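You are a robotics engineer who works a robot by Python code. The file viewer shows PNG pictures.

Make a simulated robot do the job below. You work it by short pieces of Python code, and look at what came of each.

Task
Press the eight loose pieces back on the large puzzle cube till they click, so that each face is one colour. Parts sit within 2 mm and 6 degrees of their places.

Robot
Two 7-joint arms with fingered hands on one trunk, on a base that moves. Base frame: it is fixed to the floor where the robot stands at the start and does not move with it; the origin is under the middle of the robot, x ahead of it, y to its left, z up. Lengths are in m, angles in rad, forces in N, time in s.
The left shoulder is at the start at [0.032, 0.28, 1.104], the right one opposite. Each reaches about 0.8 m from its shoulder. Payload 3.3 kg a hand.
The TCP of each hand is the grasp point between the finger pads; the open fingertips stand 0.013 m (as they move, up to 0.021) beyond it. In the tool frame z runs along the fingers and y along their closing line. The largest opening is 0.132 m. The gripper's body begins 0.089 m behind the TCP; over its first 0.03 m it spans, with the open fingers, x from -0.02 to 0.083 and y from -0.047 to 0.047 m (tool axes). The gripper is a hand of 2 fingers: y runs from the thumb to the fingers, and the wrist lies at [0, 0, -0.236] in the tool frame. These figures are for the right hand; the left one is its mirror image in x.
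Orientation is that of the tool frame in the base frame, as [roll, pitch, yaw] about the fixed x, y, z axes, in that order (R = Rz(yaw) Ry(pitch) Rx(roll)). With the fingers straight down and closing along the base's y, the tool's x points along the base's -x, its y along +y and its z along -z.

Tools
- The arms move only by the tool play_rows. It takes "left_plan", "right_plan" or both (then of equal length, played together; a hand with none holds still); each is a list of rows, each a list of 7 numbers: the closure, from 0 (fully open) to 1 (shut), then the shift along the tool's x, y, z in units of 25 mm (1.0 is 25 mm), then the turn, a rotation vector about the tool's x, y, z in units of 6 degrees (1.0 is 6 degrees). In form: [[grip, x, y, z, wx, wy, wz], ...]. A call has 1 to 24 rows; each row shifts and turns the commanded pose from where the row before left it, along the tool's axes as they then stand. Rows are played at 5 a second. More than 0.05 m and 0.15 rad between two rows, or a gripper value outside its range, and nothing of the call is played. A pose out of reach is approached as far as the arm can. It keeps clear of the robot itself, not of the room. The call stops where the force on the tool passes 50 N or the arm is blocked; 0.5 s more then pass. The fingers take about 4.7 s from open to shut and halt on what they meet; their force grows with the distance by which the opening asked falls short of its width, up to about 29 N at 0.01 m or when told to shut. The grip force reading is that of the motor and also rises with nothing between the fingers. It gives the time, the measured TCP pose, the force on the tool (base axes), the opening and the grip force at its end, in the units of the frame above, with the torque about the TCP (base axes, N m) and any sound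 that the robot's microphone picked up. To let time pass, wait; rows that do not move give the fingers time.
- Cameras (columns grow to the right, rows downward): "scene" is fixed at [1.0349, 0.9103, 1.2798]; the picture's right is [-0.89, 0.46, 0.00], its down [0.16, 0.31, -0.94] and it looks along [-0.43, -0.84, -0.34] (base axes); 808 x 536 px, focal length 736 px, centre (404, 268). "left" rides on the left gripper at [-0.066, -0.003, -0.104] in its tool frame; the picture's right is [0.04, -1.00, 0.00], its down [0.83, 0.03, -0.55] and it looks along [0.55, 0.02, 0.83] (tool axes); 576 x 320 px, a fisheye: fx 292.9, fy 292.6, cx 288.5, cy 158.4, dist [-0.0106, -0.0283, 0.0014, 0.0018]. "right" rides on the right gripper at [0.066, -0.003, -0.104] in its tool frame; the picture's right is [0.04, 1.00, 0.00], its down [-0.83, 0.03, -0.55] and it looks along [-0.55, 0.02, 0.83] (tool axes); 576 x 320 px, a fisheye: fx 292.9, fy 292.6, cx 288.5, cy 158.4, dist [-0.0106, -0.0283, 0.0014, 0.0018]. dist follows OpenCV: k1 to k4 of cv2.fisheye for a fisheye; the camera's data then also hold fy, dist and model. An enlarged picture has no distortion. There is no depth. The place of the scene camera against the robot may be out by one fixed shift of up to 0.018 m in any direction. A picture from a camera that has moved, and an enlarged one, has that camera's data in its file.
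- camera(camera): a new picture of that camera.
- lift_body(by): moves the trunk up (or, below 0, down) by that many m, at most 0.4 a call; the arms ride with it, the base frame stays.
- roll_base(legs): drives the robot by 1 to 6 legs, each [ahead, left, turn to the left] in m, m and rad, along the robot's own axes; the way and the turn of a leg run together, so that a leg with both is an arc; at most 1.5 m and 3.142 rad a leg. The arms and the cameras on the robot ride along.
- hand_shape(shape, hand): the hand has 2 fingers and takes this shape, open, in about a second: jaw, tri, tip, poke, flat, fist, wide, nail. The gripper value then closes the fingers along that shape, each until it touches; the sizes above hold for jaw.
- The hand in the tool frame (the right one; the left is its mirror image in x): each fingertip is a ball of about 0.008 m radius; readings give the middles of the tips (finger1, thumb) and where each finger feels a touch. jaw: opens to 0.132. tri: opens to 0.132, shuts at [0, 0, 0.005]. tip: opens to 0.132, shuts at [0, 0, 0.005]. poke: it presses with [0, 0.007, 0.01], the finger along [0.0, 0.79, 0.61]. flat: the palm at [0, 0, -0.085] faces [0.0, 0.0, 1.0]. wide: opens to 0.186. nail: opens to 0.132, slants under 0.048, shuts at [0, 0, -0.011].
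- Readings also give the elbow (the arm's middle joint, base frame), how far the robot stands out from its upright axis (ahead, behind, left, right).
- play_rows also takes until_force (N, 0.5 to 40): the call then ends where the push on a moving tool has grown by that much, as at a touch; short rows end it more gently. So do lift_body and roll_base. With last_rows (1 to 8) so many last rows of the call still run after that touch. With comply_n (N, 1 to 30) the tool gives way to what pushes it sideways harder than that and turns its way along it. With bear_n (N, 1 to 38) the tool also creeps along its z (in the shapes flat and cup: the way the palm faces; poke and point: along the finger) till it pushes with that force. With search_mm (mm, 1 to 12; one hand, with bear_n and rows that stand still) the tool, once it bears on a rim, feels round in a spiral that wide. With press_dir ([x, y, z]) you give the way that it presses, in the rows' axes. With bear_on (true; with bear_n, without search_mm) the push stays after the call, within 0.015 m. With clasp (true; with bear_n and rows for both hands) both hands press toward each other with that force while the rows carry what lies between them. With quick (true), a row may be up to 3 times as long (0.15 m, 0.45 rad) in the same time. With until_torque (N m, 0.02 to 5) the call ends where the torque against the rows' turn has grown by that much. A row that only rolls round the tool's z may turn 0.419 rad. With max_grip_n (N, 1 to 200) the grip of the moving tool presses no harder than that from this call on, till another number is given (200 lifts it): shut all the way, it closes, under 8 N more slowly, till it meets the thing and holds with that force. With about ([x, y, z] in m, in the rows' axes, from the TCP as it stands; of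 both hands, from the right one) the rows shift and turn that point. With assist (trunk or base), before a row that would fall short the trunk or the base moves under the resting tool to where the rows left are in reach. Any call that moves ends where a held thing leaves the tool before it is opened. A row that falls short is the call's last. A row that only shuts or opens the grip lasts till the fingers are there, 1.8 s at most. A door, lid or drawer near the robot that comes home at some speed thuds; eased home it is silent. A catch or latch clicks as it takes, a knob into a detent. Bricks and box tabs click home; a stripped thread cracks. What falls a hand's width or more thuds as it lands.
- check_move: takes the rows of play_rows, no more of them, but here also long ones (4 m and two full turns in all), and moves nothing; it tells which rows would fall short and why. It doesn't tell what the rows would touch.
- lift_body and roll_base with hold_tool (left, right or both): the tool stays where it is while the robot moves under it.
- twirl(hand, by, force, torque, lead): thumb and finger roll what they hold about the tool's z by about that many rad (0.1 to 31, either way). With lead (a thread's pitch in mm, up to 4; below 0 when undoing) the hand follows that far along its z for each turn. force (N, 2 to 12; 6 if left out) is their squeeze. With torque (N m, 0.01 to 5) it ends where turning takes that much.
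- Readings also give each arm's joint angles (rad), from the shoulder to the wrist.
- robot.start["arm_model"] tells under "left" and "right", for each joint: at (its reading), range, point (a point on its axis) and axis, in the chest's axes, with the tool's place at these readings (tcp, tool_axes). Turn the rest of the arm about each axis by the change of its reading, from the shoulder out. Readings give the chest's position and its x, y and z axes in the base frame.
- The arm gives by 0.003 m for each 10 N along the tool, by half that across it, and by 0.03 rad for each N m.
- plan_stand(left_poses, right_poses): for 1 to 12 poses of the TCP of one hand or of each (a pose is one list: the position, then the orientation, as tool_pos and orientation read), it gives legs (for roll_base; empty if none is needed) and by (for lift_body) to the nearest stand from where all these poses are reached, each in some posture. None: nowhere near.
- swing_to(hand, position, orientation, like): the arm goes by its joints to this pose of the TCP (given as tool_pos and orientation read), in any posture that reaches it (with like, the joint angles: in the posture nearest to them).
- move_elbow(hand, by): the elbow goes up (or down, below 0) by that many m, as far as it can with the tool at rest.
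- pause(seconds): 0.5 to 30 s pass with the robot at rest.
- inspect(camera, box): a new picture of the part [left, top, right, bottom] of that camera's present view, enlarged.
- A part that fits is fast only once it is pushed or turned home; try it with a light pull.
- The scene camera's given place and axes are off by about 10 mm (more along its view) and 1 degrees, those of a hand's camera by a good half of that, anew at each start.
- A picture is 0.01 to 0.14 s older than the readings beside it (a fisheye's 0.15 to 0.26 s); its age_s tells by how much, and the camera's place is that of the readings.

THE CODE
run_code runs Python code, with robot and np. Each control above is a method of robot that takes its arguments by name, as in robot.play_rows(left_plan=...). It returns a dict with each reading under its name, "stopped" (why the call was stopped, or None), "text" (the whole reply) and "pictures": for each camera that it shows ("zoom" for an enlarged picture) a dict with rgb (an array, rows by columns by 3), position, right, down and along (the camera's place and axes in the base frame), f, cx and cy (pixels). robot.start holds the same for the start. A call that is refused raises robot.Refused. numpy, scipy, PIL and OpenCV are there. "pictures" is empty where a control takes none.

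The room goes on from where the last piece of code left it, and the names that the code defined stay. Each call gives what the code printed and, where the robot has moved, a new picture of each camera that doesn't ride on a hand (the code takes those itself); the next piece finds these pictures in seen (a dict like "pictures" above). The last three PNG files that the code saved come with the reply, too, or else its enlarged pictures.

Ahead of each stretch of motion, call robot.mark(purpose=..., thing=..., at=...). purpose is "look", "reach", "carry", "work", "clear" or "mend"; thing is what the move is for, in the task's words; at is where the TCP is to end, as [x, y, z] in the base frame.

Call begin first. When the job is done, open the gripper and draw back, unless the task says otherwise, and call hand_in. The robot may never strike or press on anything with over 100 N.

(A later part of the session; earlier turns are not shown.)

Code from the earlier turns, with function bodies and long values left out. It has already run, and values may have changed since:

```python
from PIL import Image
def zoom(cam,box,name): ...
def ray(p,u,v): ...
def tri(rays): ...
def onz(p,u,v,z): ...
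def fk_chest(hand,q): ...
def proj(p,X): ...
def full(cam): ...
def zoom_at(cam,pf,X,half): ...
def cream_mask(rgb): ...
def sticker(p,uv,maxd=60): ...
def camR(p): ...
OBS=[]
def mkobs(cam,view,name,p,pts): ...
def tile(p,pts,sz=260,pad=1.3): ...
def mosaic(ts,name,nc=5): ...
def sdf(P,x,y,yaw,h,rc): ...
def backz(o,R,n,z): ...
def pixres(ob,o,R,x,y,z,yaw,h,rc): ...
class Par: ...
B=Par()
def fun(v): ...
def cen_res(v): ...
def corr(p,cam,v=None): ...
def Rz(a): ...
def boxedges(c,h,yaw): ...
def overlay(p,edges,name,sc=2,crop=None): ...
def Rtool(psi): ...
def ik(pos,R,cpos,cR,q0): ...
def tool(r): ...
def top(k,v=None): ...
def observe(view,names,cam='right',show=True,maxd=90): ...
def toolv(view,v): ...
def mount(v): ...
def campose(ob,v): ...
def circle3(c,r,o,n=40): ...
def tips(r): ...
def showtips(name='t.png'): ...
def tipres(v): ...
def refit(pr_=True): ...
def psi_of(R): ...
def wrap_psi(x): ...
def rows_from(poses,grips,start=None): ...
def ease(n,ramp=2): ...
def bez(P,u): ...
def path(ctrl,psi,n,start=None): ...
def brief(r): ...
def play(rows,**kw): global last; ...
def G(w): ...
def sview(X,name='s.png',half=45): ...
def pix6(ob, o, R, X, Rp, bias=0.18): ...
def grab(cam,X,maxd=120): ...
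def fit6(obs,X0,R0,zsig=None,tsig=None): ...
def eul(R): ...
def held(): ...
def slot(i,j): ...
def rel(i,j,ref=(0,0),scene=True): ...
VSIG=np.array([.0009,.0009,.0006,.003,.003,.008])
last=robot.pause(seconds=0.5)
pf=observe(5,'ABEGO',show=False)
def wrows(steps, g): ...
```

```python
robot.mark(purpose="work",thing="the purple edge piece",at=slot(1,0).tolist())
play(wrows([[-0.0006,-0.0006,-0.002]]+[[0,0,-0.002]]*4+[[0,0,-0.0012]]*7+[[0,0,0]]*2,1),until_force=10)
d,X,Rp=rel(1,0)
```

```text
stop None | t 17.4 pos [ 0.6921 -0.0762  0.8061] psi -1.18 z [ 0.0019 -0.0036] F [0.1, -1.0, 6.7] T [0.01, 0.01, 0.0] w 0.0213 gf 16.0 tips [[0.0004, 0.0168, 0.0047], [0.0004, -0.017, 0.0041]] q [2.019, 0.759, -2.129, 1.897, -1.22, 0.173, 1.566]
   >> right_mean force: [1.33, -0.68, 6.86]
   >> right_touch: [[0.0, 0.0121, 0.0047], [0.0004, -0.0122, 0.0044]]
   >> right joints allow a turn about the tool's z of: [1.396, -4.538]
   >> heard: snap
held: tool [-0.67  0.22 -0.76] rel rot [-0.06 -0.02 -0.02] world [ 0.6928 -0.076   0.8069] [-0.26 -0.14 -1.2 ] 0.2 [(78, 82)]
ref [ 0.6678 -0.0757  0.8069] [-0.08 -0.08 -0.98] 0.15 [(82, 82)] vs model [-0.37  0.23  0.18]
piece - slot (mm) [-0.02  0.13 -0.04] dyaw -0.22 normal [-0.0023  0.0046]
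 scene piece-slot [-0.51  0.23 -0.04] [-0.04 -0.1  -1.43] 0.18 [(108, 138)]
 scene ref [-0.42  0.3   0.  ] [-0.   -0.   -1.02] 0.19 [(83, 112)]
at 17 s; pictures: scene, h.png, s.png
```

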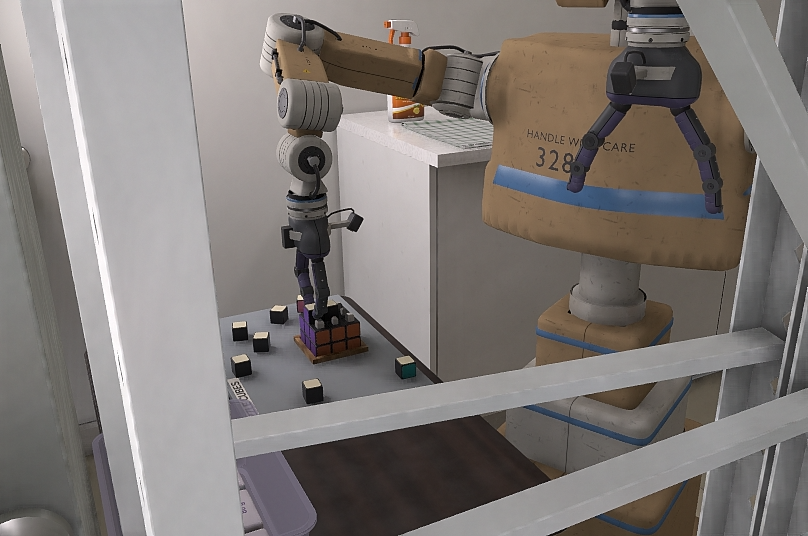

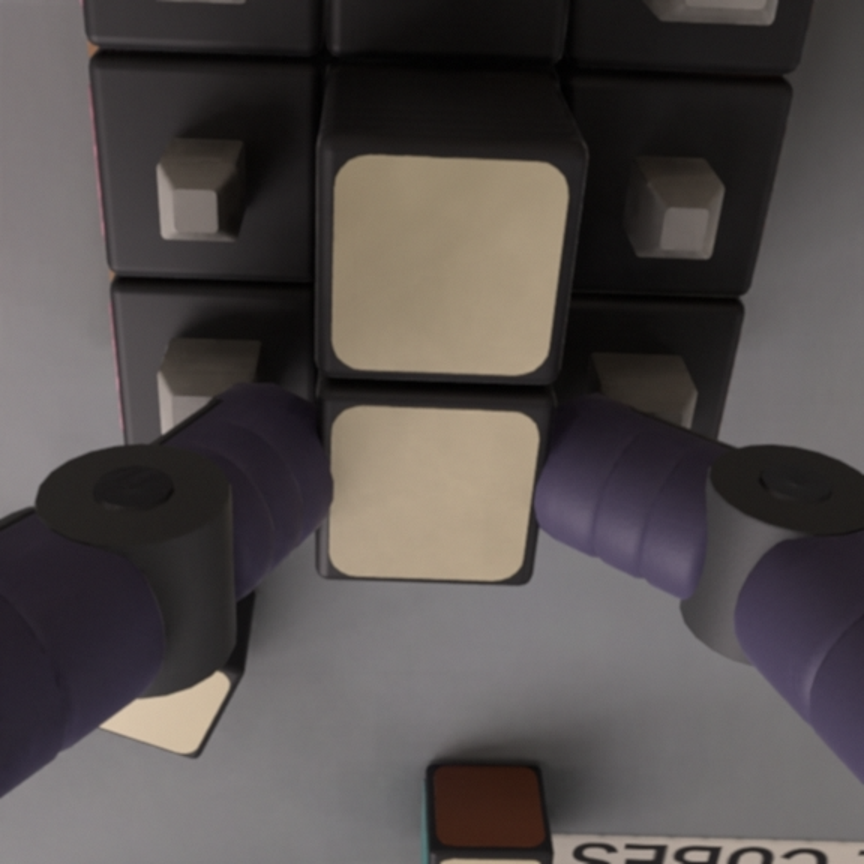

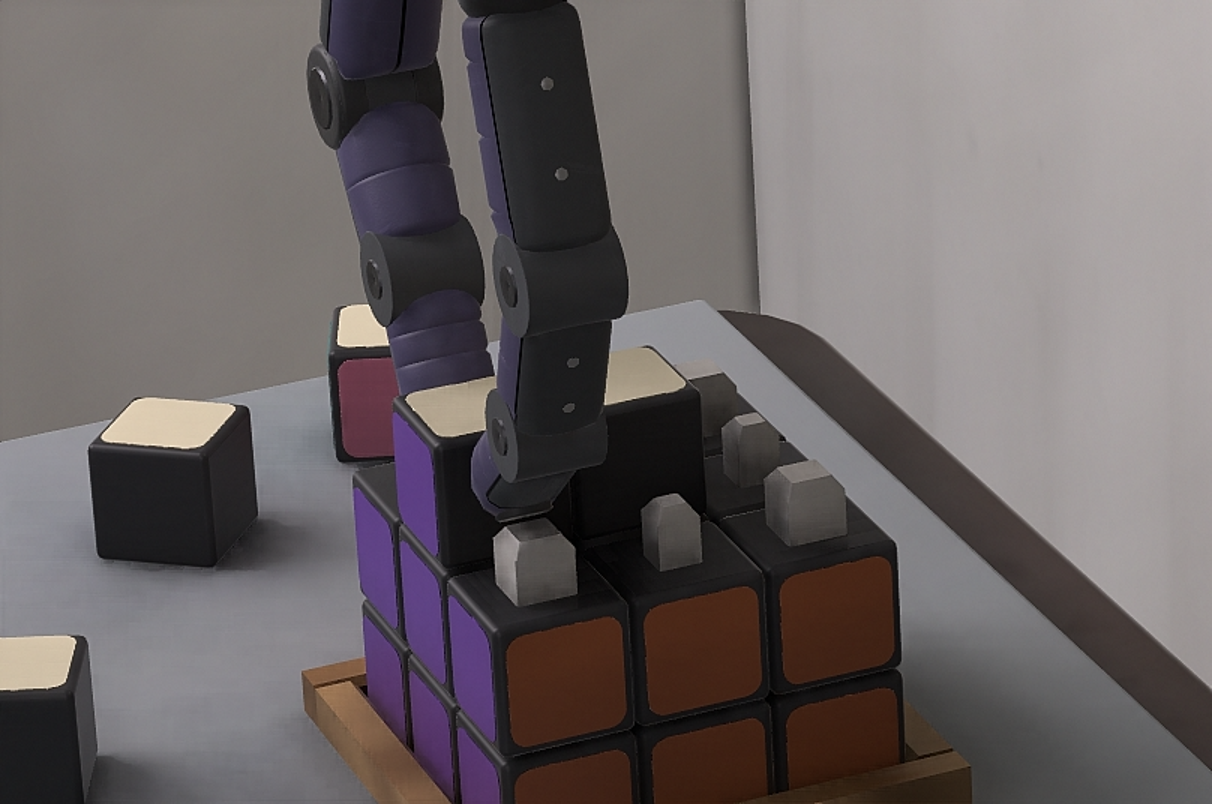

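```python
play(wrows([[0,0,0.002],[0,0,0.0013],[0,0,0],[0,0,0],[0,0,0]],1))
d,X,Rp=rel(1,0)
```

```text
stop None | t 18.5 pos [ 0.6912 -0.0771  0.8069] psi -1.18 z [ 0.0009 -0.0036] F [0.0, 0.2, 0.2] T [0.07, 0.0, -0.01] w 0.0212 gf 15.9 tips [[0.0004, 0.0168, 0.0047], [0.0004, -0.017, 0.0041]] q [2.023, 0.761, -2.128, 1.901, -1.223, 0.175, 1.567]
   >> right_mean force: [0.68, 0.7, 0.13]
   >> right_touch: [[0.0001, 0.0121, 0.0057], [0.0004, -0.0118, 0.0037]]
   >> right joints allow a turn about the tool's z of: [1.396, -4.538]
held: tool [-0.69  0.31 -0.04] rel rot [ 0.09 -0.12 -0.19] world [ 0.6919 -0.0768  0.8069] [-0.11 -0.17 -1.37] 0.22 [(77, 82)]
ref [ 0.6668 -0.0764  0.8071] [-0.03 -0.12 -1.16] 0.14 [(84, 84)] vs model [-1.33 -0.47  0.37]
piece - slot (mm) [ 0.07  0.09 -0.15] dyaw -0.21 normal [-0.003   0.0021]
 scene piece-slot [-0.76 -0.32 -0.15] [ 0.09 -0.18 -1.8 ] 0.21 [(105, 133)]
 scene ref [-0.61  0.11 -0.  ] [ 0.   -0.   -1.18] 0.17 [(81, 110)]
at 19 s; pictures: scene, h.png, s.png
```

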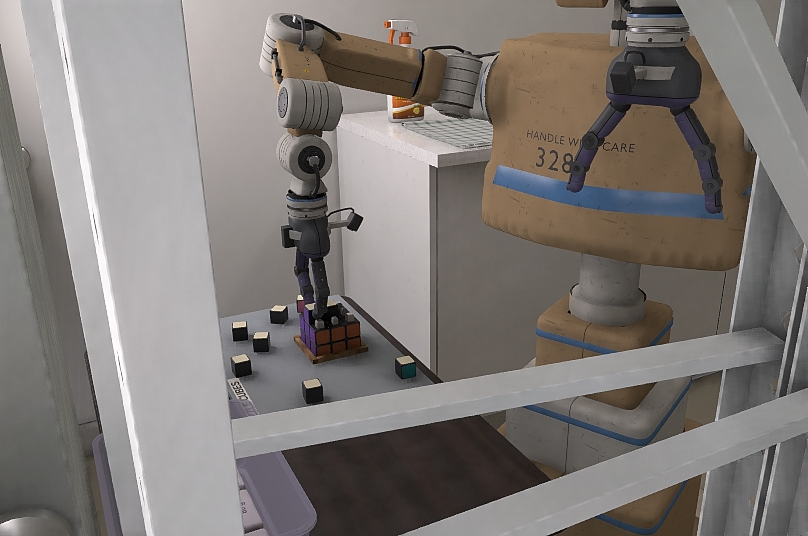

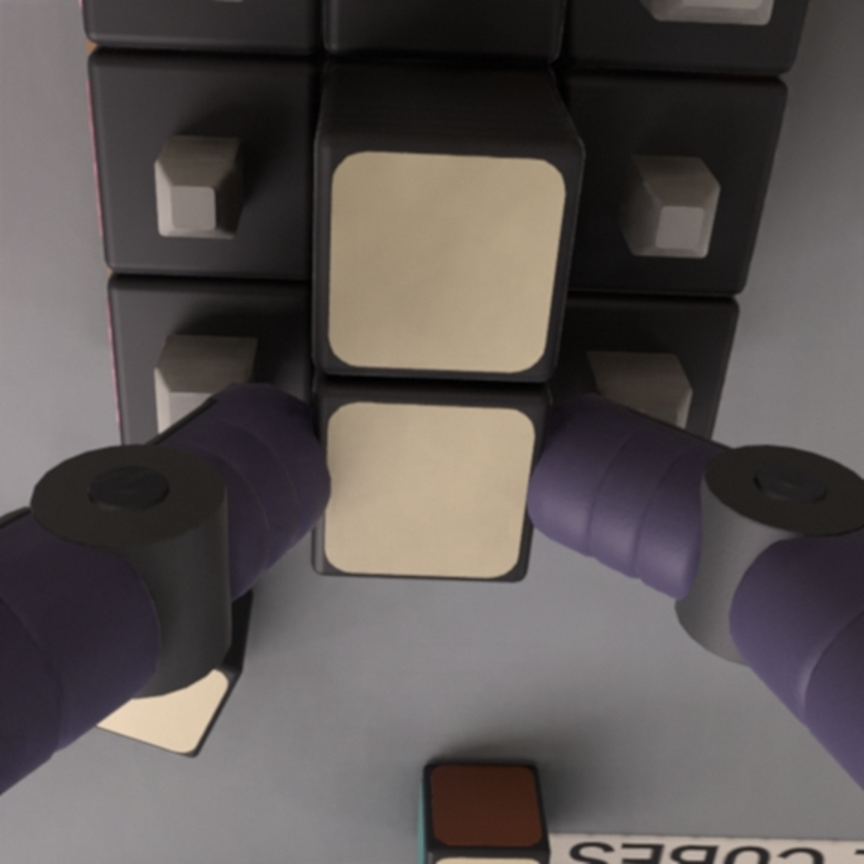

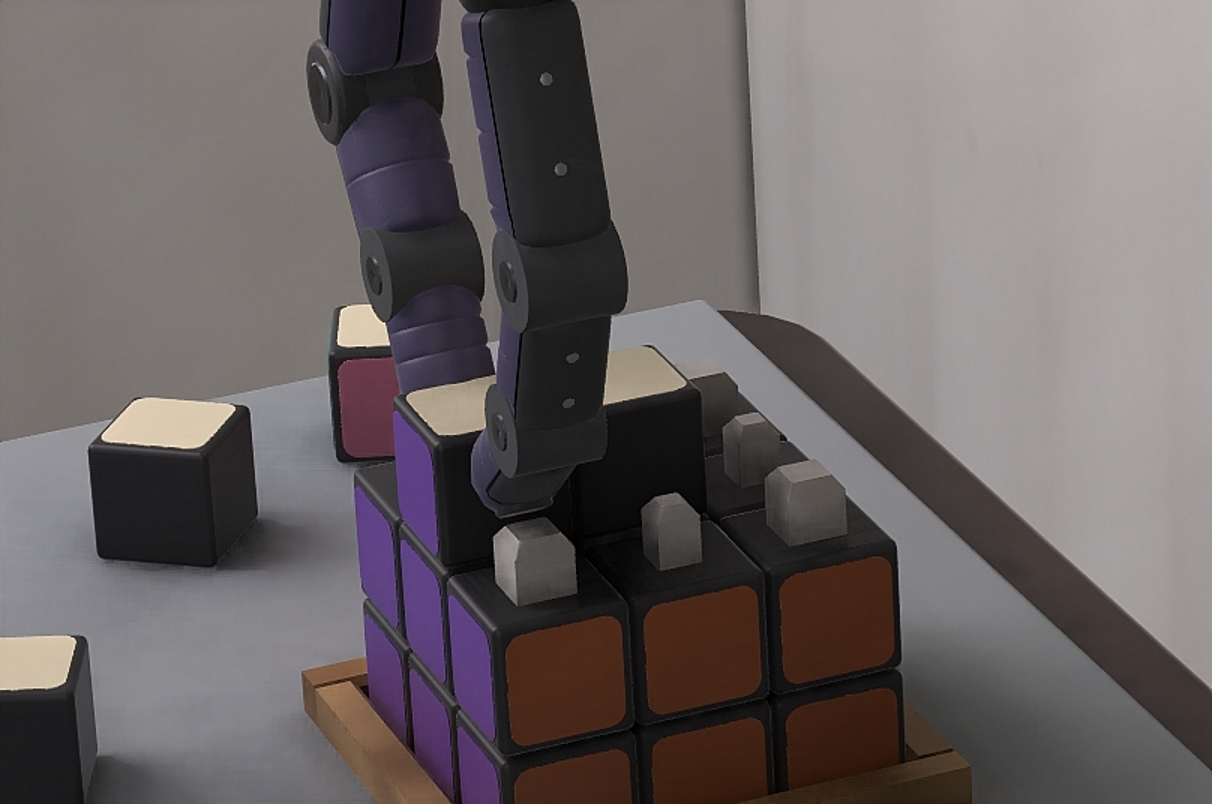

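```python
play(wrows([[0,0,0.0012],[0,0,0],[0,0,0],[0,0,0]],1))
d,X,Rp=rel(1,0)
```

```text
stop None | t 19.4 pos [ 0.6906 -0.077   0.8069] psi -1.24 z [-0.0001 -0.0046] F [0.3, -0.1, -0.8] T [-0.02, 0.0, 0.02] w 0.0212 gf 16.6 tips [[0.0004, 0.0168, 0.0047], [0.0004, -0.017, 0.0041]] q [2.025, 0.759, -2.124, 1.902, -1.225, 0.176, 1.571]
   >> right_mean force: [-0.03, 0.2, -0.52]
   >> right_touch: [[0.0002, 0.012, 0.0049], [-0.0003, -0.0119, 0.0042]]
   >> right joints allow a turn about the tool's z of: [1.396, -4.538]
held: tool [-0.57  0.31  0.03] rel rot [-0.4  -0.63 -0.2 ] world [ 0.6912 -0.0767  0.8069] [-0.66 -0.63 -1.44] 0.19 [(77, 82)]
ref [ 0.6661 -0.0763  0.8066] [-0.6  -0.6  -1.27] 0.14 [(84, 84)] vs model [-2.02 -0.34 -0.09]
piece - slot (mm) [0.04 0.12 0.25] dyaw -0.17 normal [-0.0107  0.0118]
 scene piece-slot [-1.71 -0.96  0.25] [-0.5  -0.7  -1.56] 0.22 [(105, 134)]
 scene ref [-1.7  -0.61  0.  ] [-0.   -0.   -2.12] 0.17 [(82, 111)]
at 19 s; pictures: scene, h.png, s.png
```

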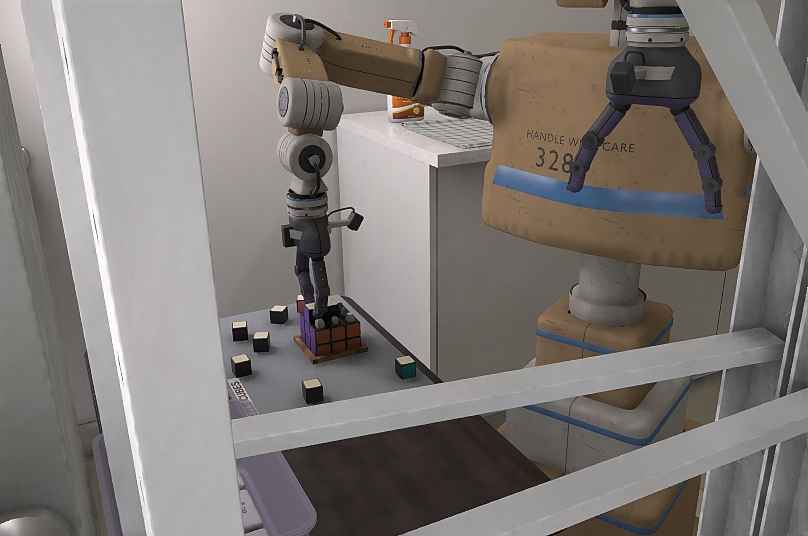

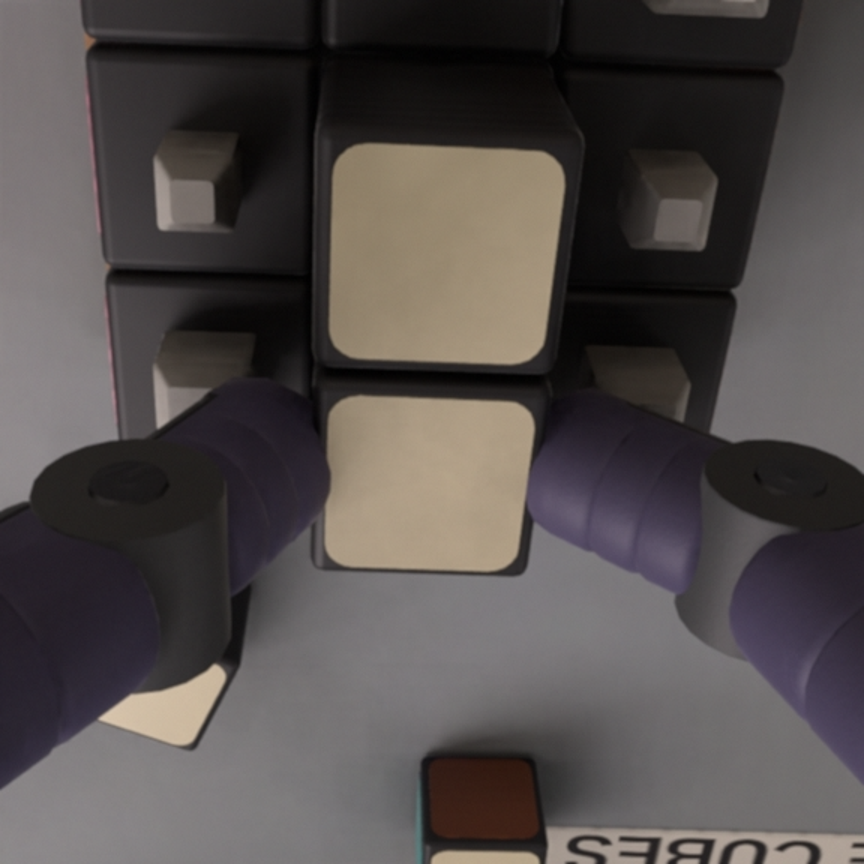

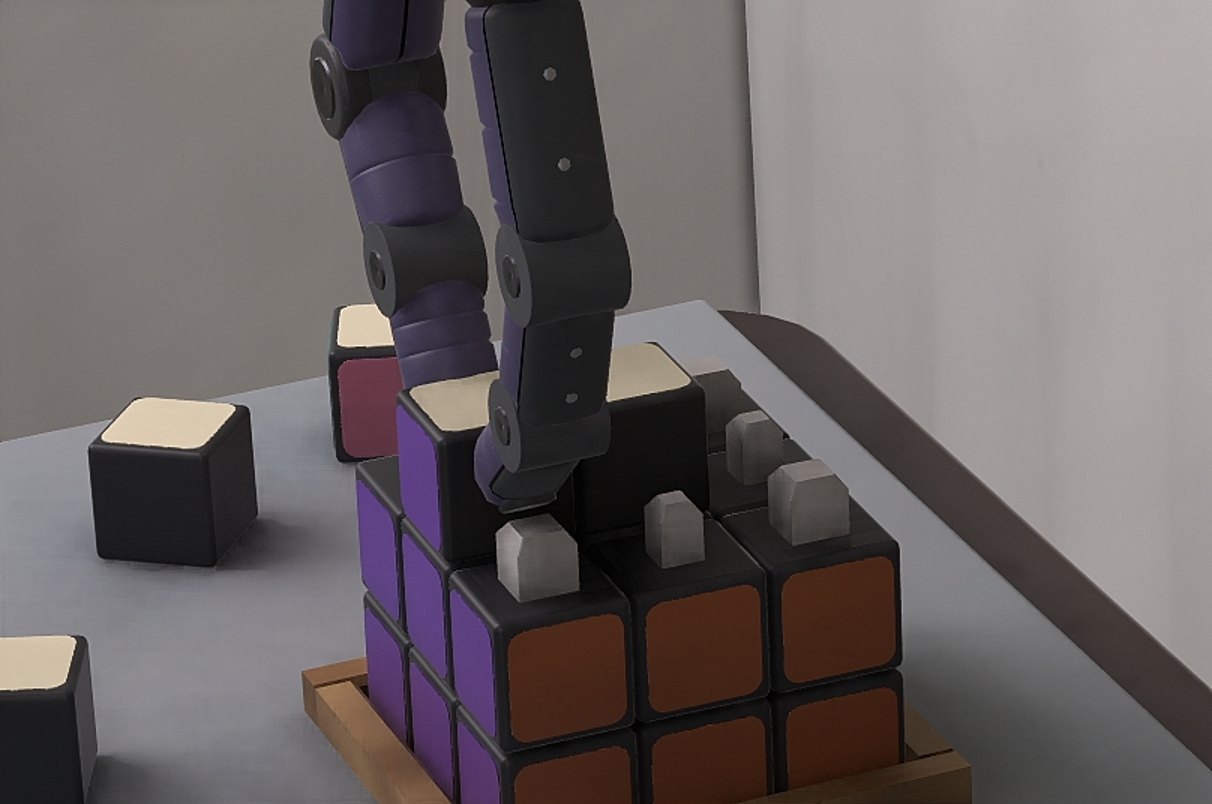

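```python
GO=G(0.039)
def still(g,n=2): return [[float(g),0,0,0,0,0,0]]*n
def arc(t,tgt,zc,psi0,psi1,n,ramp=2):
    # up, over at about zc, and straight down; the turn happens on the high part
    t=np.array(t);tgt=np.array(tgt)
    up=np.r_[t[:2],zc];dn=np.r_[tgt[:2],zc]
    us=np.linspace(0,1,400);C=np.array([bez([t,up,up,dn,dn,tgt],u) for u in us])
    w=np.clip((us-0.06)/0.88,0,1);w=w*w*(3-2*w);ps_=psi0+(psi1-psi0)*w
    L=np.r_[0,np.cumsum(np.hypot(np.linalg.norm(np.diff(C,axis=0),axis=1),0.1*np.diff(ps_)))];L/=L[-1]
    return [(np.array([np.interp(e,L,C[:,k]) for k in range(3)]),Rtool(np.interp(e,L,ps_))) for e in ease(n,ramp)]
def showpath(P): print(np.array([np.r_[p[0],np.degrees(wrap_psi(psi_of(p[1])))] for p in P]).T.round(3))
def cur_psi(): return wrap_psi(psi_of(tool(last)[1]))
def at_piece(k):
    t,R=tool(last);ob,p,pts=grab('right',top(k));X,Rp,e,n=fit6([ob],top(k),Rz(B.v[k][2]),tsig=1e-3)
    loc=R.T@(X-t);dy=(eul(Rp)[2]-np.degrees(cur_psi())+45)%90-45
    print(k,'in tool',(loc*1000).round(2),'dyaw',round(dy,2),'vs model',((X-top(k))*1000).round(2),e,n)
    Image.fromarray(zoom_at('right',corr(full('right'),'right'),X,80)['rgb']).save('h.png')
    return loc,dy
def cube_scene(ref=(0,0),upd=True):
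    o2,p2,_=grab('scene',slot(*ref),40);X2,R2,e2,n2=fit6([o2],slot(*ref),Rz(B.v['O'][2]),zsig=1e-6,tsig=1e-5)
    dd=X2-slot(*ref);print('cube moved',(dd*1000).round(2),eul(R2),e2,n2)
    if upd: B.v['O']=np.r_[B.v['O'][:2]+dd[:2],np.radians(eul(R2)[2])]
st=(np.array([0.6917,-0.0766,0.8075]),tool(last)[1])
tgt=top('H')+[0,0,0.0012];psi=B.v['H'][2]+np.pi/2
P=arc(st[0],tgt,0.865,cur_psi(),psi,17);showpath(P)
rows=rows_from(P,GO,st);print(np.abs(np.array(rows)).max(0))
robot.mark(purpose="clear",thing="the purple edge piece",at=st[0].tolist())
play(still(GO,1))
robot.mark(purpose="reach",thing="the teal edge piece",at=tgt.tolist())
play(rows+still(GO))
loc,dy=at_piece('H');cube_scene();sview(top('O')-[0,0,0.02]);
```

```text
[[ 0.692  0.691  0.687  0.68   0.672  0.663  0.655  0.646  0.638  0.629  0.621  0.614  0.609  0.607  0.606  0.606  0.606]
 [-0.077 -0.076 -0.069 -0.057 -0.043 -0.029 -0.015 -0.001  0.013  0.027  0.04   0.051  0.06   0.063  0.065  0.065  0.065]
 [ 0.815  0.829  0.846  0.854  0.858  0.86   0.86   0.86   0.858  0.854  0.848  0.838  0.822  0.801  0.78   0.765  0.758]
 [-1.237 -0.941  4.576 12.804 21.118 29.285 37.342 45.346 53.347 61.376 69.384 77.017 83.044 86.048 86.537 86.537 86.537]]
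[0.7045 0.3366 0.6582 0.8634 0.0439 0.     1.3856]
stop None | t 21.0 pos [ 0.6922 -0.076   0.8076] psi -1.18 z [ 0.0009 -0.0046] F [-0.2, 1.0, 0.3] T [0.01, 0.0, 0.01] w 0.04 gf 0.1 tips [[-0.0007, 0.0272, 0.0051], [0.0003, -0.0276, 0.0042]] q [2.023, 0.757, -2.124, 1.899, -1.225, 0.176, 1.569]
   >> right_mean force: [0.31, -0.13, -0.26]
   >> right_touch: [[-0.0005, 0.0275, 0.0146], -]
   >> right joints allow a turn about the tool's z of: [1.396, -4.538]
stop None | t 25.5 pos [0.6071 0.0658 0.7585] psi 86.95 z [-0.0006  0.    ] F [-0.3, -0.3, 0.0] T [0.0, -0.03, 0.0] w 0.04 gf 0.1 tips [[-0.0007, 0.0272, 0.0051], [0.0003, -0.0276, 0.0042]] q [1.902, 0.243, -2.143, 1.848, -1.018, 0.12, 0.501]
   >> right_mean force: [0.19, -0.03, 0.06]
   >> right joints allow a turn about the tool's z of: [2.618, -3.665]
H in tool [ 1.82 -0.6   2.28] dyaw -0.27 vs model [ 1.28 -0.67 -0.68] 0.24 [(82, 82)]
cube moved [-0.41  0.11 -0.  ] [ 0.    0.   -1.32] 0.14 [(96, 96)]
at 26 s; pictures: scene, h.png, s.png
```

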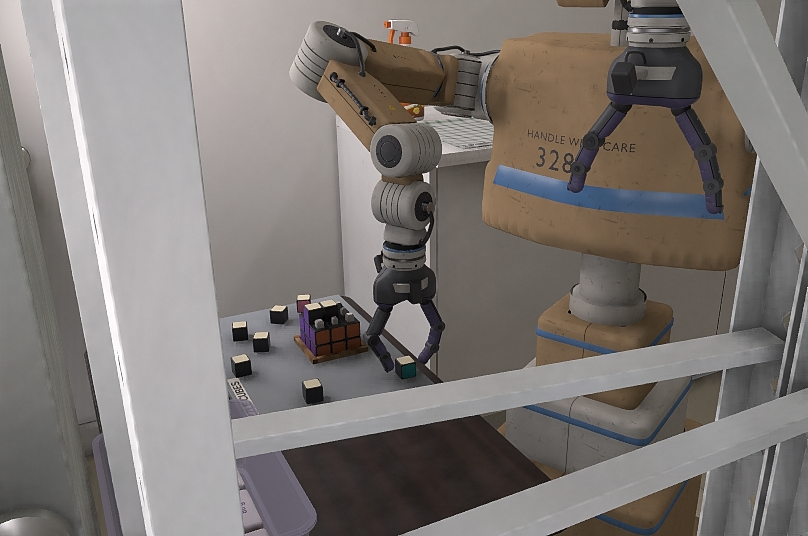

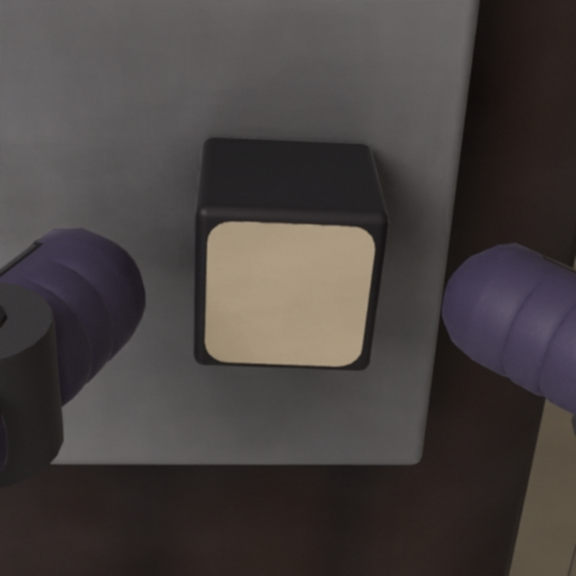

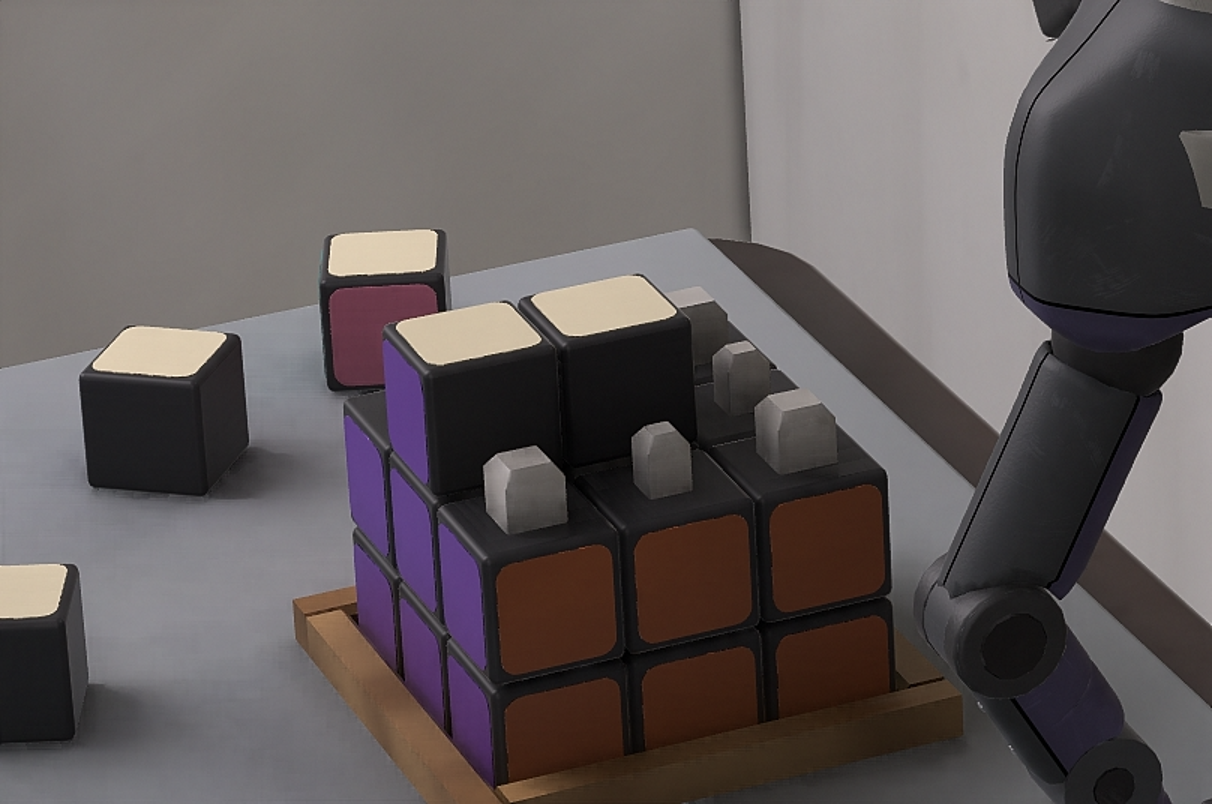

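```python
def grip(loc,dy,ztop):
    c=(loc-[-0.0003,-0.0002,ztop])/0.025
    play([[1,c[0],c[1],c[2],0,0,-dy/6]]+still(1,3),max_grip_n=16)
    assert 0.017<last['right_grip_width']<0.026
def carry(name,i,j,psi,n,zc=0.875,h=0.031,zt=0.001,dry=False):
    t,R=tool(last);S=slot(i,j);tgt=S+[0,0,h+zt]
    P=arc(t,tgt,zc,cur_psi(),psi,n);rows=rows_from(P,1)
    if dry: showpath(P);print(np.abs(np.array(rows)).max(0));return
    robot.mark(purpose="carry",thing=name,at=(S+[0,0,zt]).tolist())
    play(rows+still(1))
grip(loc,dy,0.0018)
carry("the teal edge piece",-1,0,B.v['O'][2]+np.pi,17,dry=True)
carry("the teal edge piece",-1,0,B.v['O'][2]+np.pi,17,zc=0.862)
d,X,Rp=rel(-1,0)
```

```text
stop None | t 26.8 pos [0.6057 0.0642 0.7584] psi 86.32 z [-0.0006  0.    ] F [0.6, 0.4, 0.2] T [0.0, -0.02, -0.01] w 0.0218 gf 15.5 tips [[-0.0001, 0.0175, 0.0055], [-0.0001, -0.0192, 0.0036]] q [1.901, 0.25, -2.143, 1.854, -1.019, 0.117, 0.508]
   >> right_mean force: [-0.2, -0.03, -0.18]
   >> right_touch: [[-0.0001, 0.0111, 0.0044], [0.0003, -0.0136, 0.0043]]
   >> right joints allow a turn about the tool's z of: [2.618, -3.665]
[[  0.606   0.606   0.606   0.607   0.608   0.611   0.614   0.617   0.621   0.625   0.628   0.632   0.636   0.639   0.642   0.643   0.643]
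 [  0.064   0.064   0.063   0.061   0.056   0.046   0.034   0.021   0.007  -0.007  -0.021  -0.035  -0.048  -0.061  -0.072  -0.075  -0.075]
 [  0.765   0.779   0.8     0.82    0.838   0.851   0.86    0.865   0.869   0.87    0.871   0.871   0.869   0.866   0.858   0.846   0.839]
 [ 86.321  86.321  86.523  88.452  93.055 100.047 108.125 116.492 124.908 133.334 141.795 150.339 159.027 167.903 176.504 178.68  178.68 ]]
[1.     0.557  0.4316 0.8272 0.0057 0.     1.4794]
stop None | t 31.3 pos [ 0.644  -0.0751  0.8384] psi 178.8 z [-0.003  -0.0015] F [0.8, 1.0, 0.1] T [-0.01, 0.02, -0.03] w 0.0211 gf 16.2 tips [[-0.0001, 0.0175, 0.0055], [0.0002, -0.0178, 0.0043]] q [2.215, 0.75, -2.215, 2.154, -1.159, 0.23, -1.354]
   >> right_mean force: [0.23, 0.17, -0.37]
   >> right_touch: [[0.0009, 0.0118, 0.0045], [-0.0004, -0.0115, 0.0039]]
   >> right joints allow a turn about the tool's z of: [4.363, -1.571]
held: tool [-0.68  0.33  0.78] rel rot [ 0.05 -0.38  0.18] world [ 0.6433 -0.0754  0.8376] [  0.14  -0.55 178.97] 0.21 [(72, 82)]
ref [ 0.6676 -0.0748  0.8074] [ 0.03  0.2  -1.11] 0.14 [(81, 81)] vs model [-0.2   1.05  0.73]
piece - slot (mm) [ 0.78 -1.13 30.18] dyaw 0.08 normal [0.0096 0.0022]
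 scene piece-slot [ 0.45 -0.91 30.18] [  0.18   0.15 178.42] 0.18 [(78, 105)]
 scene ref [ 0.03 -0.    0.  ] [ 0.    0.   -1.25] 0.13 [(62, 62)]
at 31 s; pictures: scene, h.png, s.png
```

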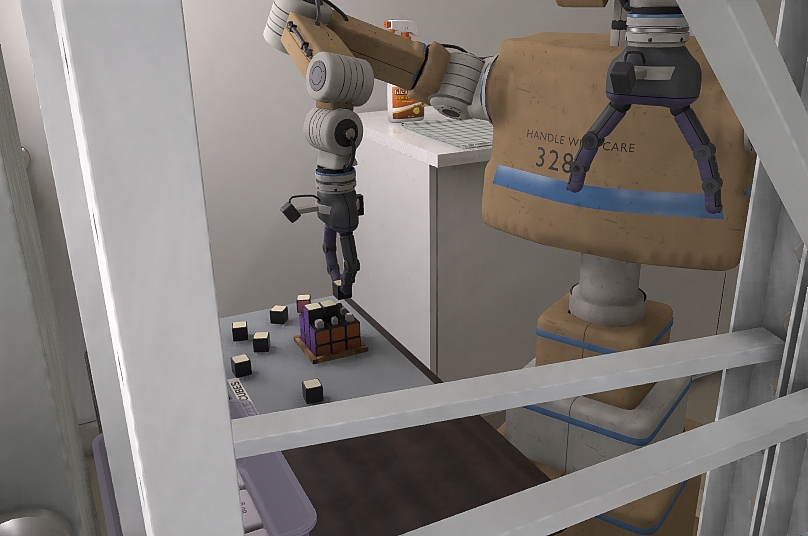

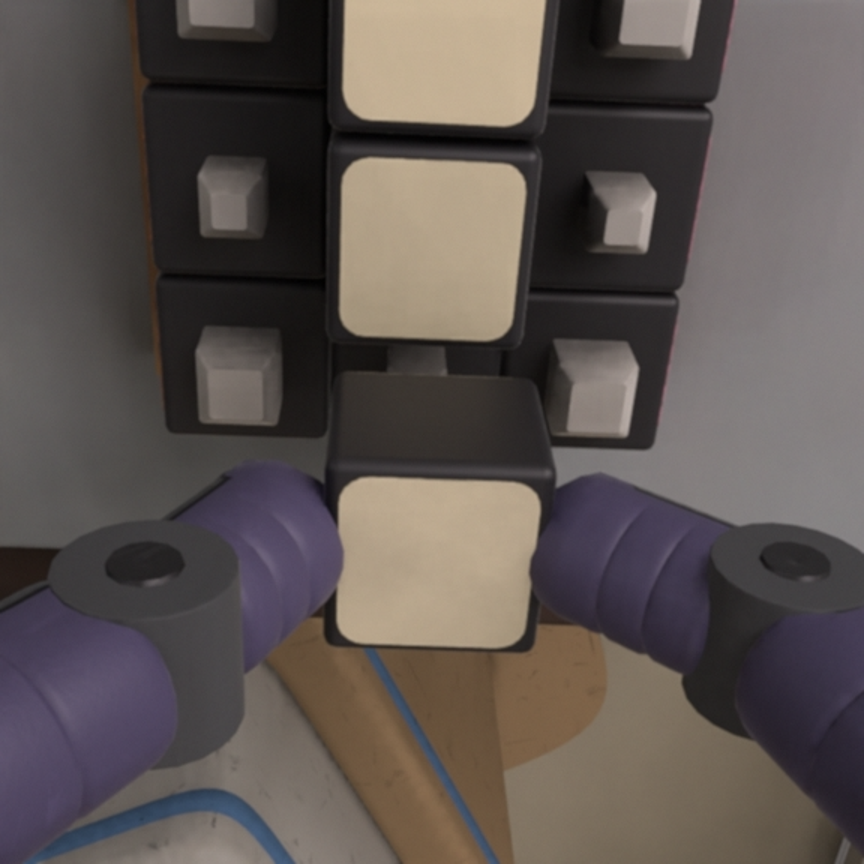

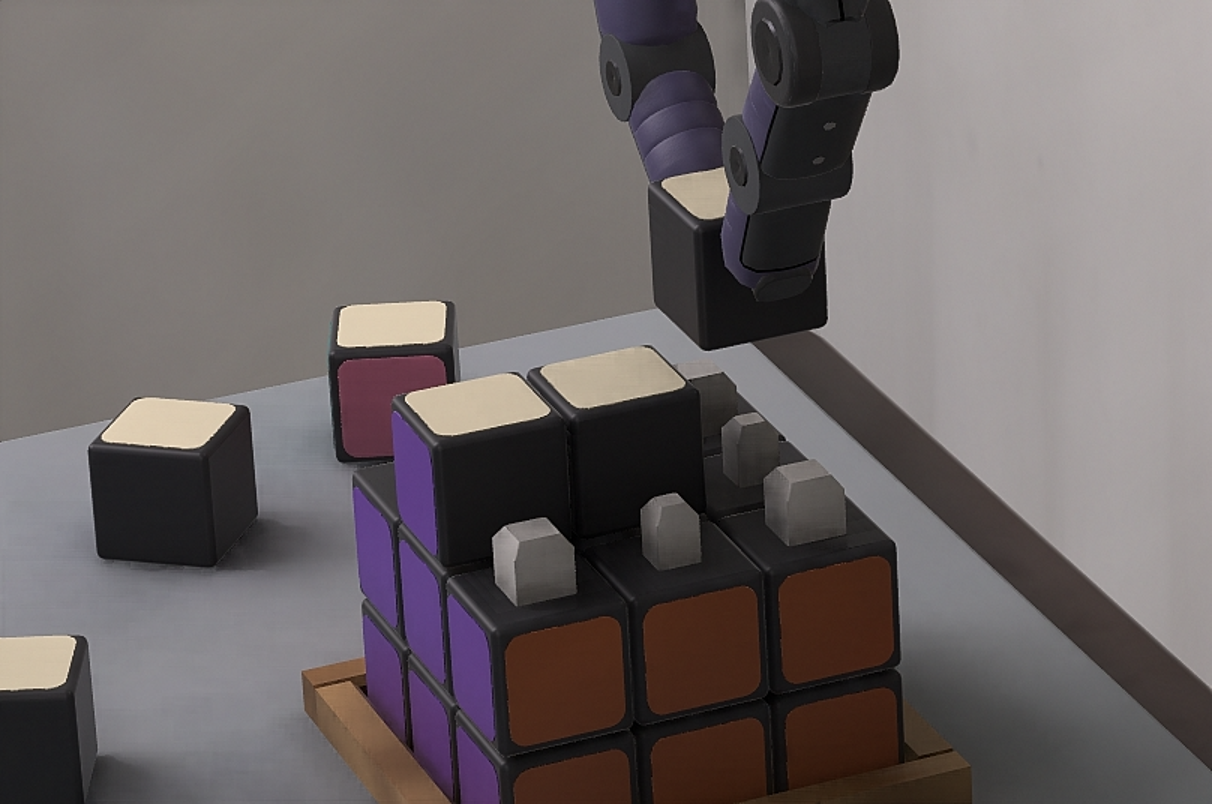

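```python
def insert(name,i,j,d,aim=(0,0),dyaw=0,over=0.0035):
    robot.mark(purpose="work",thing=name,at=slot(i,j).tolist())
    c=Rz(B.v['O'][2])@np.r_[np.array(aim)-d[:2],0]
    w=np.array([3,3,4,4,3,3,3,3,2,1.5,1.5,1.3,1.2]);w=w/w.sum()*(d[2]+over)
    steps=[[c[0],c[1],-w[0],-np.radians(dyaw)]]+[[0,0,-x] for x in w[1:]]+[[0,0,0]]*2
    play(wrows(steps,1),until_force=10)
insert("the teal edge piece",-1,0,d,aim=(-0.0002,-0.0001))
d,X,Rp=rel(-1,0)
```

```text
stop None | t 34.5 pos [ 0.6422 -0.0749  0.8073] psi 178.8 z [-0.001  -0.0016] F [-0.6, -1.5, 5.7] T [-0.01, -0.03, 0.01] w 0.0209 gf 16.1 tips [[-0.0001, 0.0175, 0.0055], [0.0004, -0.0171, 0.0038]] q [2.089, 0.759, -2.18, 2.131, -1.162, 0.133, -1.368]
   >> right_mean force: [-0.7, -1.47, 5.28]
   >> right_touch: [[-0.0006, 0.0113, 0.0052], [0.0002, -0.0122, 0.0043]]
   >> right joints allow a turn about the tool's z of: [4.363, -1.571]
   >> heard: snap
held: tool [-0.77  0.73  0.12] rel rot [-0.09 -0.23  0.13] world [ 0.6414 -0.0756  0.8072] [  0.    -0.29 178.93] 0.26 [(77, 82)]
ref [ 0.6665 -0.0762  0.8075] [ 0.04  0.07 -1.37] 0.14 [(81, 81)] vs model [-1.29 -0.38  0.76]
piece - slot (mm) [-0.06 -0.02 -0.29] dyaw 0.3 normal [ 0.0051 -0.    ]
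 scene piece-slot [-0.29 -0.42 -0.29] [  0.01  -0.11 178.68] 0.12 [(77, 106)]
 scene ref [-0.1   0.41  0.  ] [-0.    0.   -1.39] 0.14 [(72, 72)]
at 35 s; pictures: scene, h.png, s.png
```

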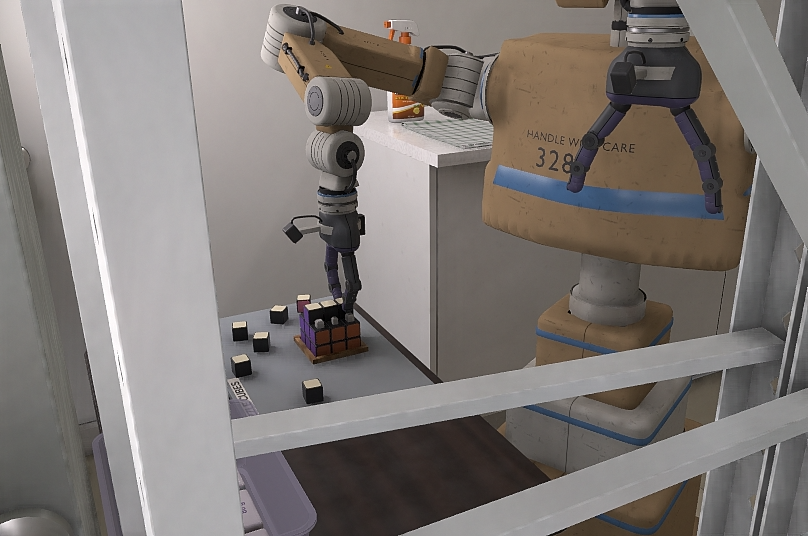

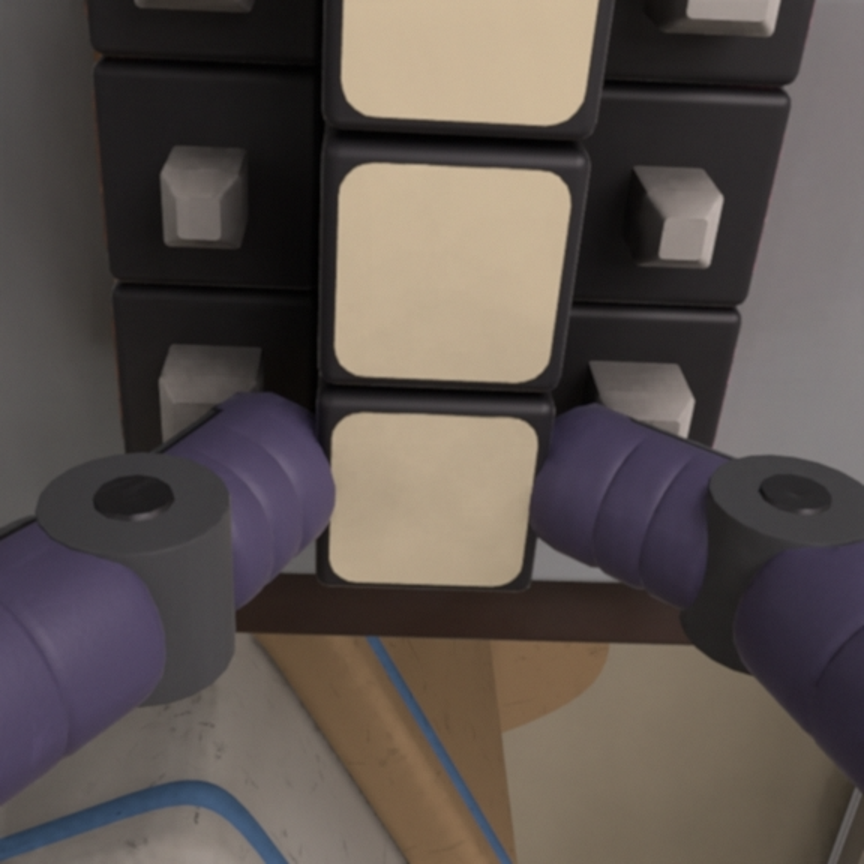

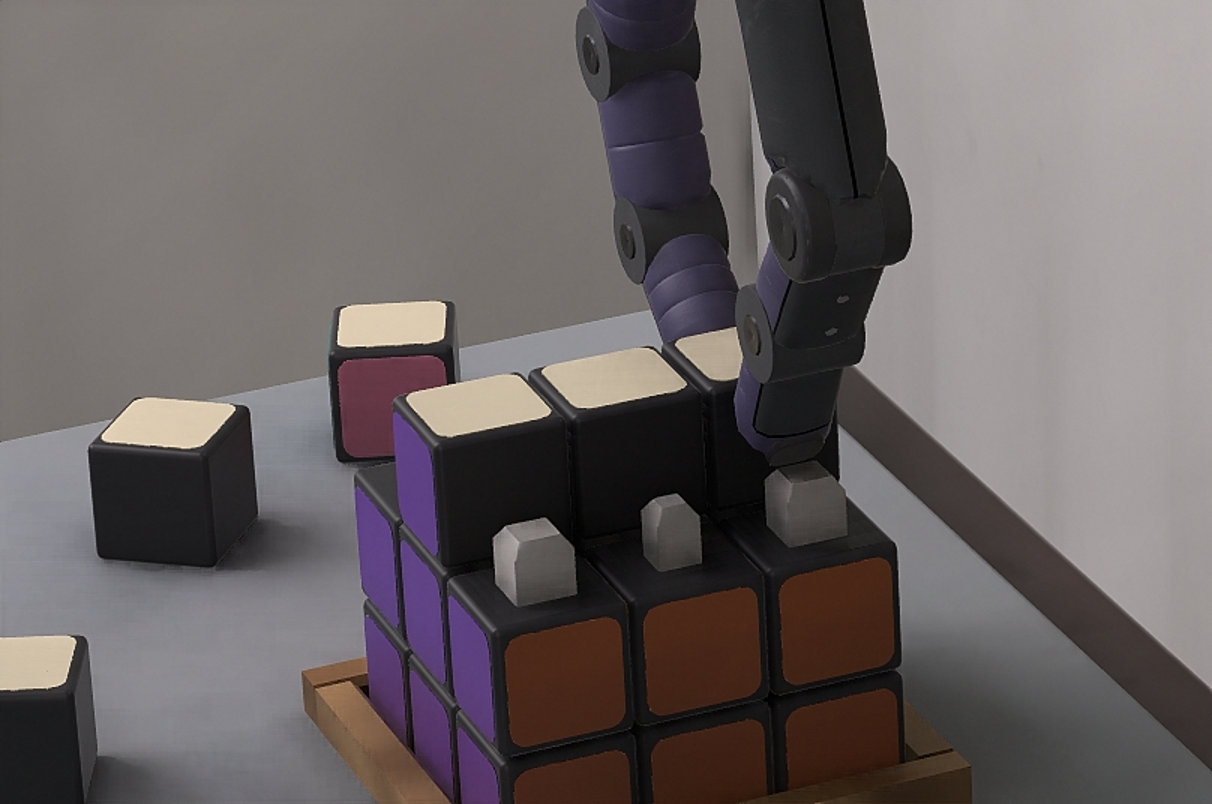

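```python
def pull(i,j,ref=(0,0),up=0.0043):
    play(wrows([[0,0,up*0.6],[0,0,up*0.4],[0,0,0],[0,0,0]],1))
    d,X,Rp=rel(i,j,ref)
    assert abs(d[2])<0.0008,'piece came up'
def next_piece(old,new,k,psi,n,zc=0.862,zt=0.001):
    robot.mark(purpose="clear",thing=old,at=last['right_tool_pos'])
    play(still(GO,1))
    reach(new,k,psi,n,zc,zt)
def reach(new,k,psi,n,zc=0.862,zt=0.001):
    tgt=top(k)+[0,0,zt]
    while True:
        P=arc(tool(last)[0],tgt,zc,cur_psi(),psi,n);rows=rows_from(P,GO)
        if np.linalg.norm(np.array(rows)[:,4:],axis=1).max()<1.42 or n>=22: break
        n+=1
    robot.mark(purpose="reach",thing=new,at=tgt.tolist())
    playq(rows+still(GO))
def playq(rows,**kw):
    try: return play(rows,**kw)
    except robot.Refused as e:
        print('refused:',e);return play(rows,quick=True,**kw)
pull(-1,0)
showpath(arc(tool(last)[0],top('B'),0.862,cur_psi(),B.v['B'][2]+np.pi,13))
next_piece("the teal edge piece","the pink and purple corner piece",'B',B.v['B'][2]+np.pi,13,zt=-0.002)
loc,dy=at_piece('B');cube_scene();sview(top('O')-[0,0,0.02]);
```

```text
stop None | t 35.4 pos [ 0.6429 -0.0742  0.8086] psi 178.8 z [-0.003  -0.0015] F [0.7, -0.9, -1.6] T [-0.04, -0.01, 0.02] w 0.0214 gf 15.9 tips [[-0.0001, 0.0175, 0.0055], [0.0007, -0.0177, 0.0043]] q [2.093, 0.757, -2.176, 2.138, -1.166, 0.136, -1.361]
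   >> right_mean force: [0.62, -0.36, -1.25]
   >> right_touch: [[0.0009, 0.0124, 0.0049], [0.0001, -0.0128, 0.0036]]
   >> right joints allow a turn about the tool's z of: [4.363, -1.571]
held: tool [-0.63  0.52  0.79] rel rot [0.41 0.01 0.43] world [ 0.6423 -0.0747  0.8078] [  0.5   -0.17 179.22] 0.17 [(71, 81)]
ref [ 0.6673 -0.0751  0.8078] [-0.6   0.1  -1.08] 0.13 [(82, 82)] vs model [-0.49  0.72  1.13]
piece - slot (mm) [-0.01 -0.09 -0.03] dyaw 0.3 normal [0.003  0.0087]
 scene piece-slot [-0.99 -0.42 -0.03] [  0.37   0.7  179.  ] 0.2 [(79, 107)]
 scene ref [-1.1  -0.08  0.  ] [-0.    0.   -1.71] 0.2 [(68, 68)]
[[  0.643   0.644   0.65    0.66    0.67    0.68    0.69    0.699   0.706   0.709   0.71    0.71    0.71 ]
 [ -0.074  -0.076  -0.088  -0.107  -0.126  -0.146  -0.165  -0.183  -0.197  -0.202  -0.204  -0.204  -0.204]
 [  0.817   0.832   0.849   0.856   0.857   0.856   0.853   0.844   0.827   0.805   0.781   0.765   0.757]
 [178.797 178.412 174.022 168.374 162.911 157.556 152.211 146.931 142.531 140.342 139.912 139.912 139.912]]
stop None | t 36.4 pos [ 0.6425 -0.0742  0.8098] psi 178.8 z [-0.003  -0.0015] F [0.1, 0.3, -1.1] T [0.03, -0.01, 0.01] w 0.0394 gf 0.1 tips [[-0.0006, 0.0275, 0.0041], [-0.0009, -0.0282, 0.0048]] q [2.094, 0.759, -2.176, 2.138, -1.166, 0.138, -1.361]
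   >> right_mean force: [0.36, -0.35, -0.59]
   >> right joints allow a turn about the tool's z of: [4.363, -1.571]
stop None | t 39.5 pos [ 0.7115 -0.2034  0.7536] psi 140.07 z [0.0038 0.0015] F [0.1, 0.3, -0.9] T [-0.02, 0.0, 0.01] w 0.0398 gf 0.2 tips [[-0.0006, 0.0275, 0.0041], [-0.0009, -0.0282, 0.0048]] q [1.958, 1.131, -2.218, 1.836, -1.196, 0.038, -1.321]
   >> right_mean force: [0.31, 0.49, -0.21]
   >> right joints allow a turn about the tool's z of: [4.363, -1.745]
B in tool [-0.87  1.39 -3.66] dyaw 0.04 vs model [0.09 0.06 0.35] 0.27 [(88, 88)]
cube moved [-0.33  0.57  0.  ] [-0.    0.   -0.97] 0.17 [(70, 70)]
at 40 s; pictures: scene, h.png, s.png
```

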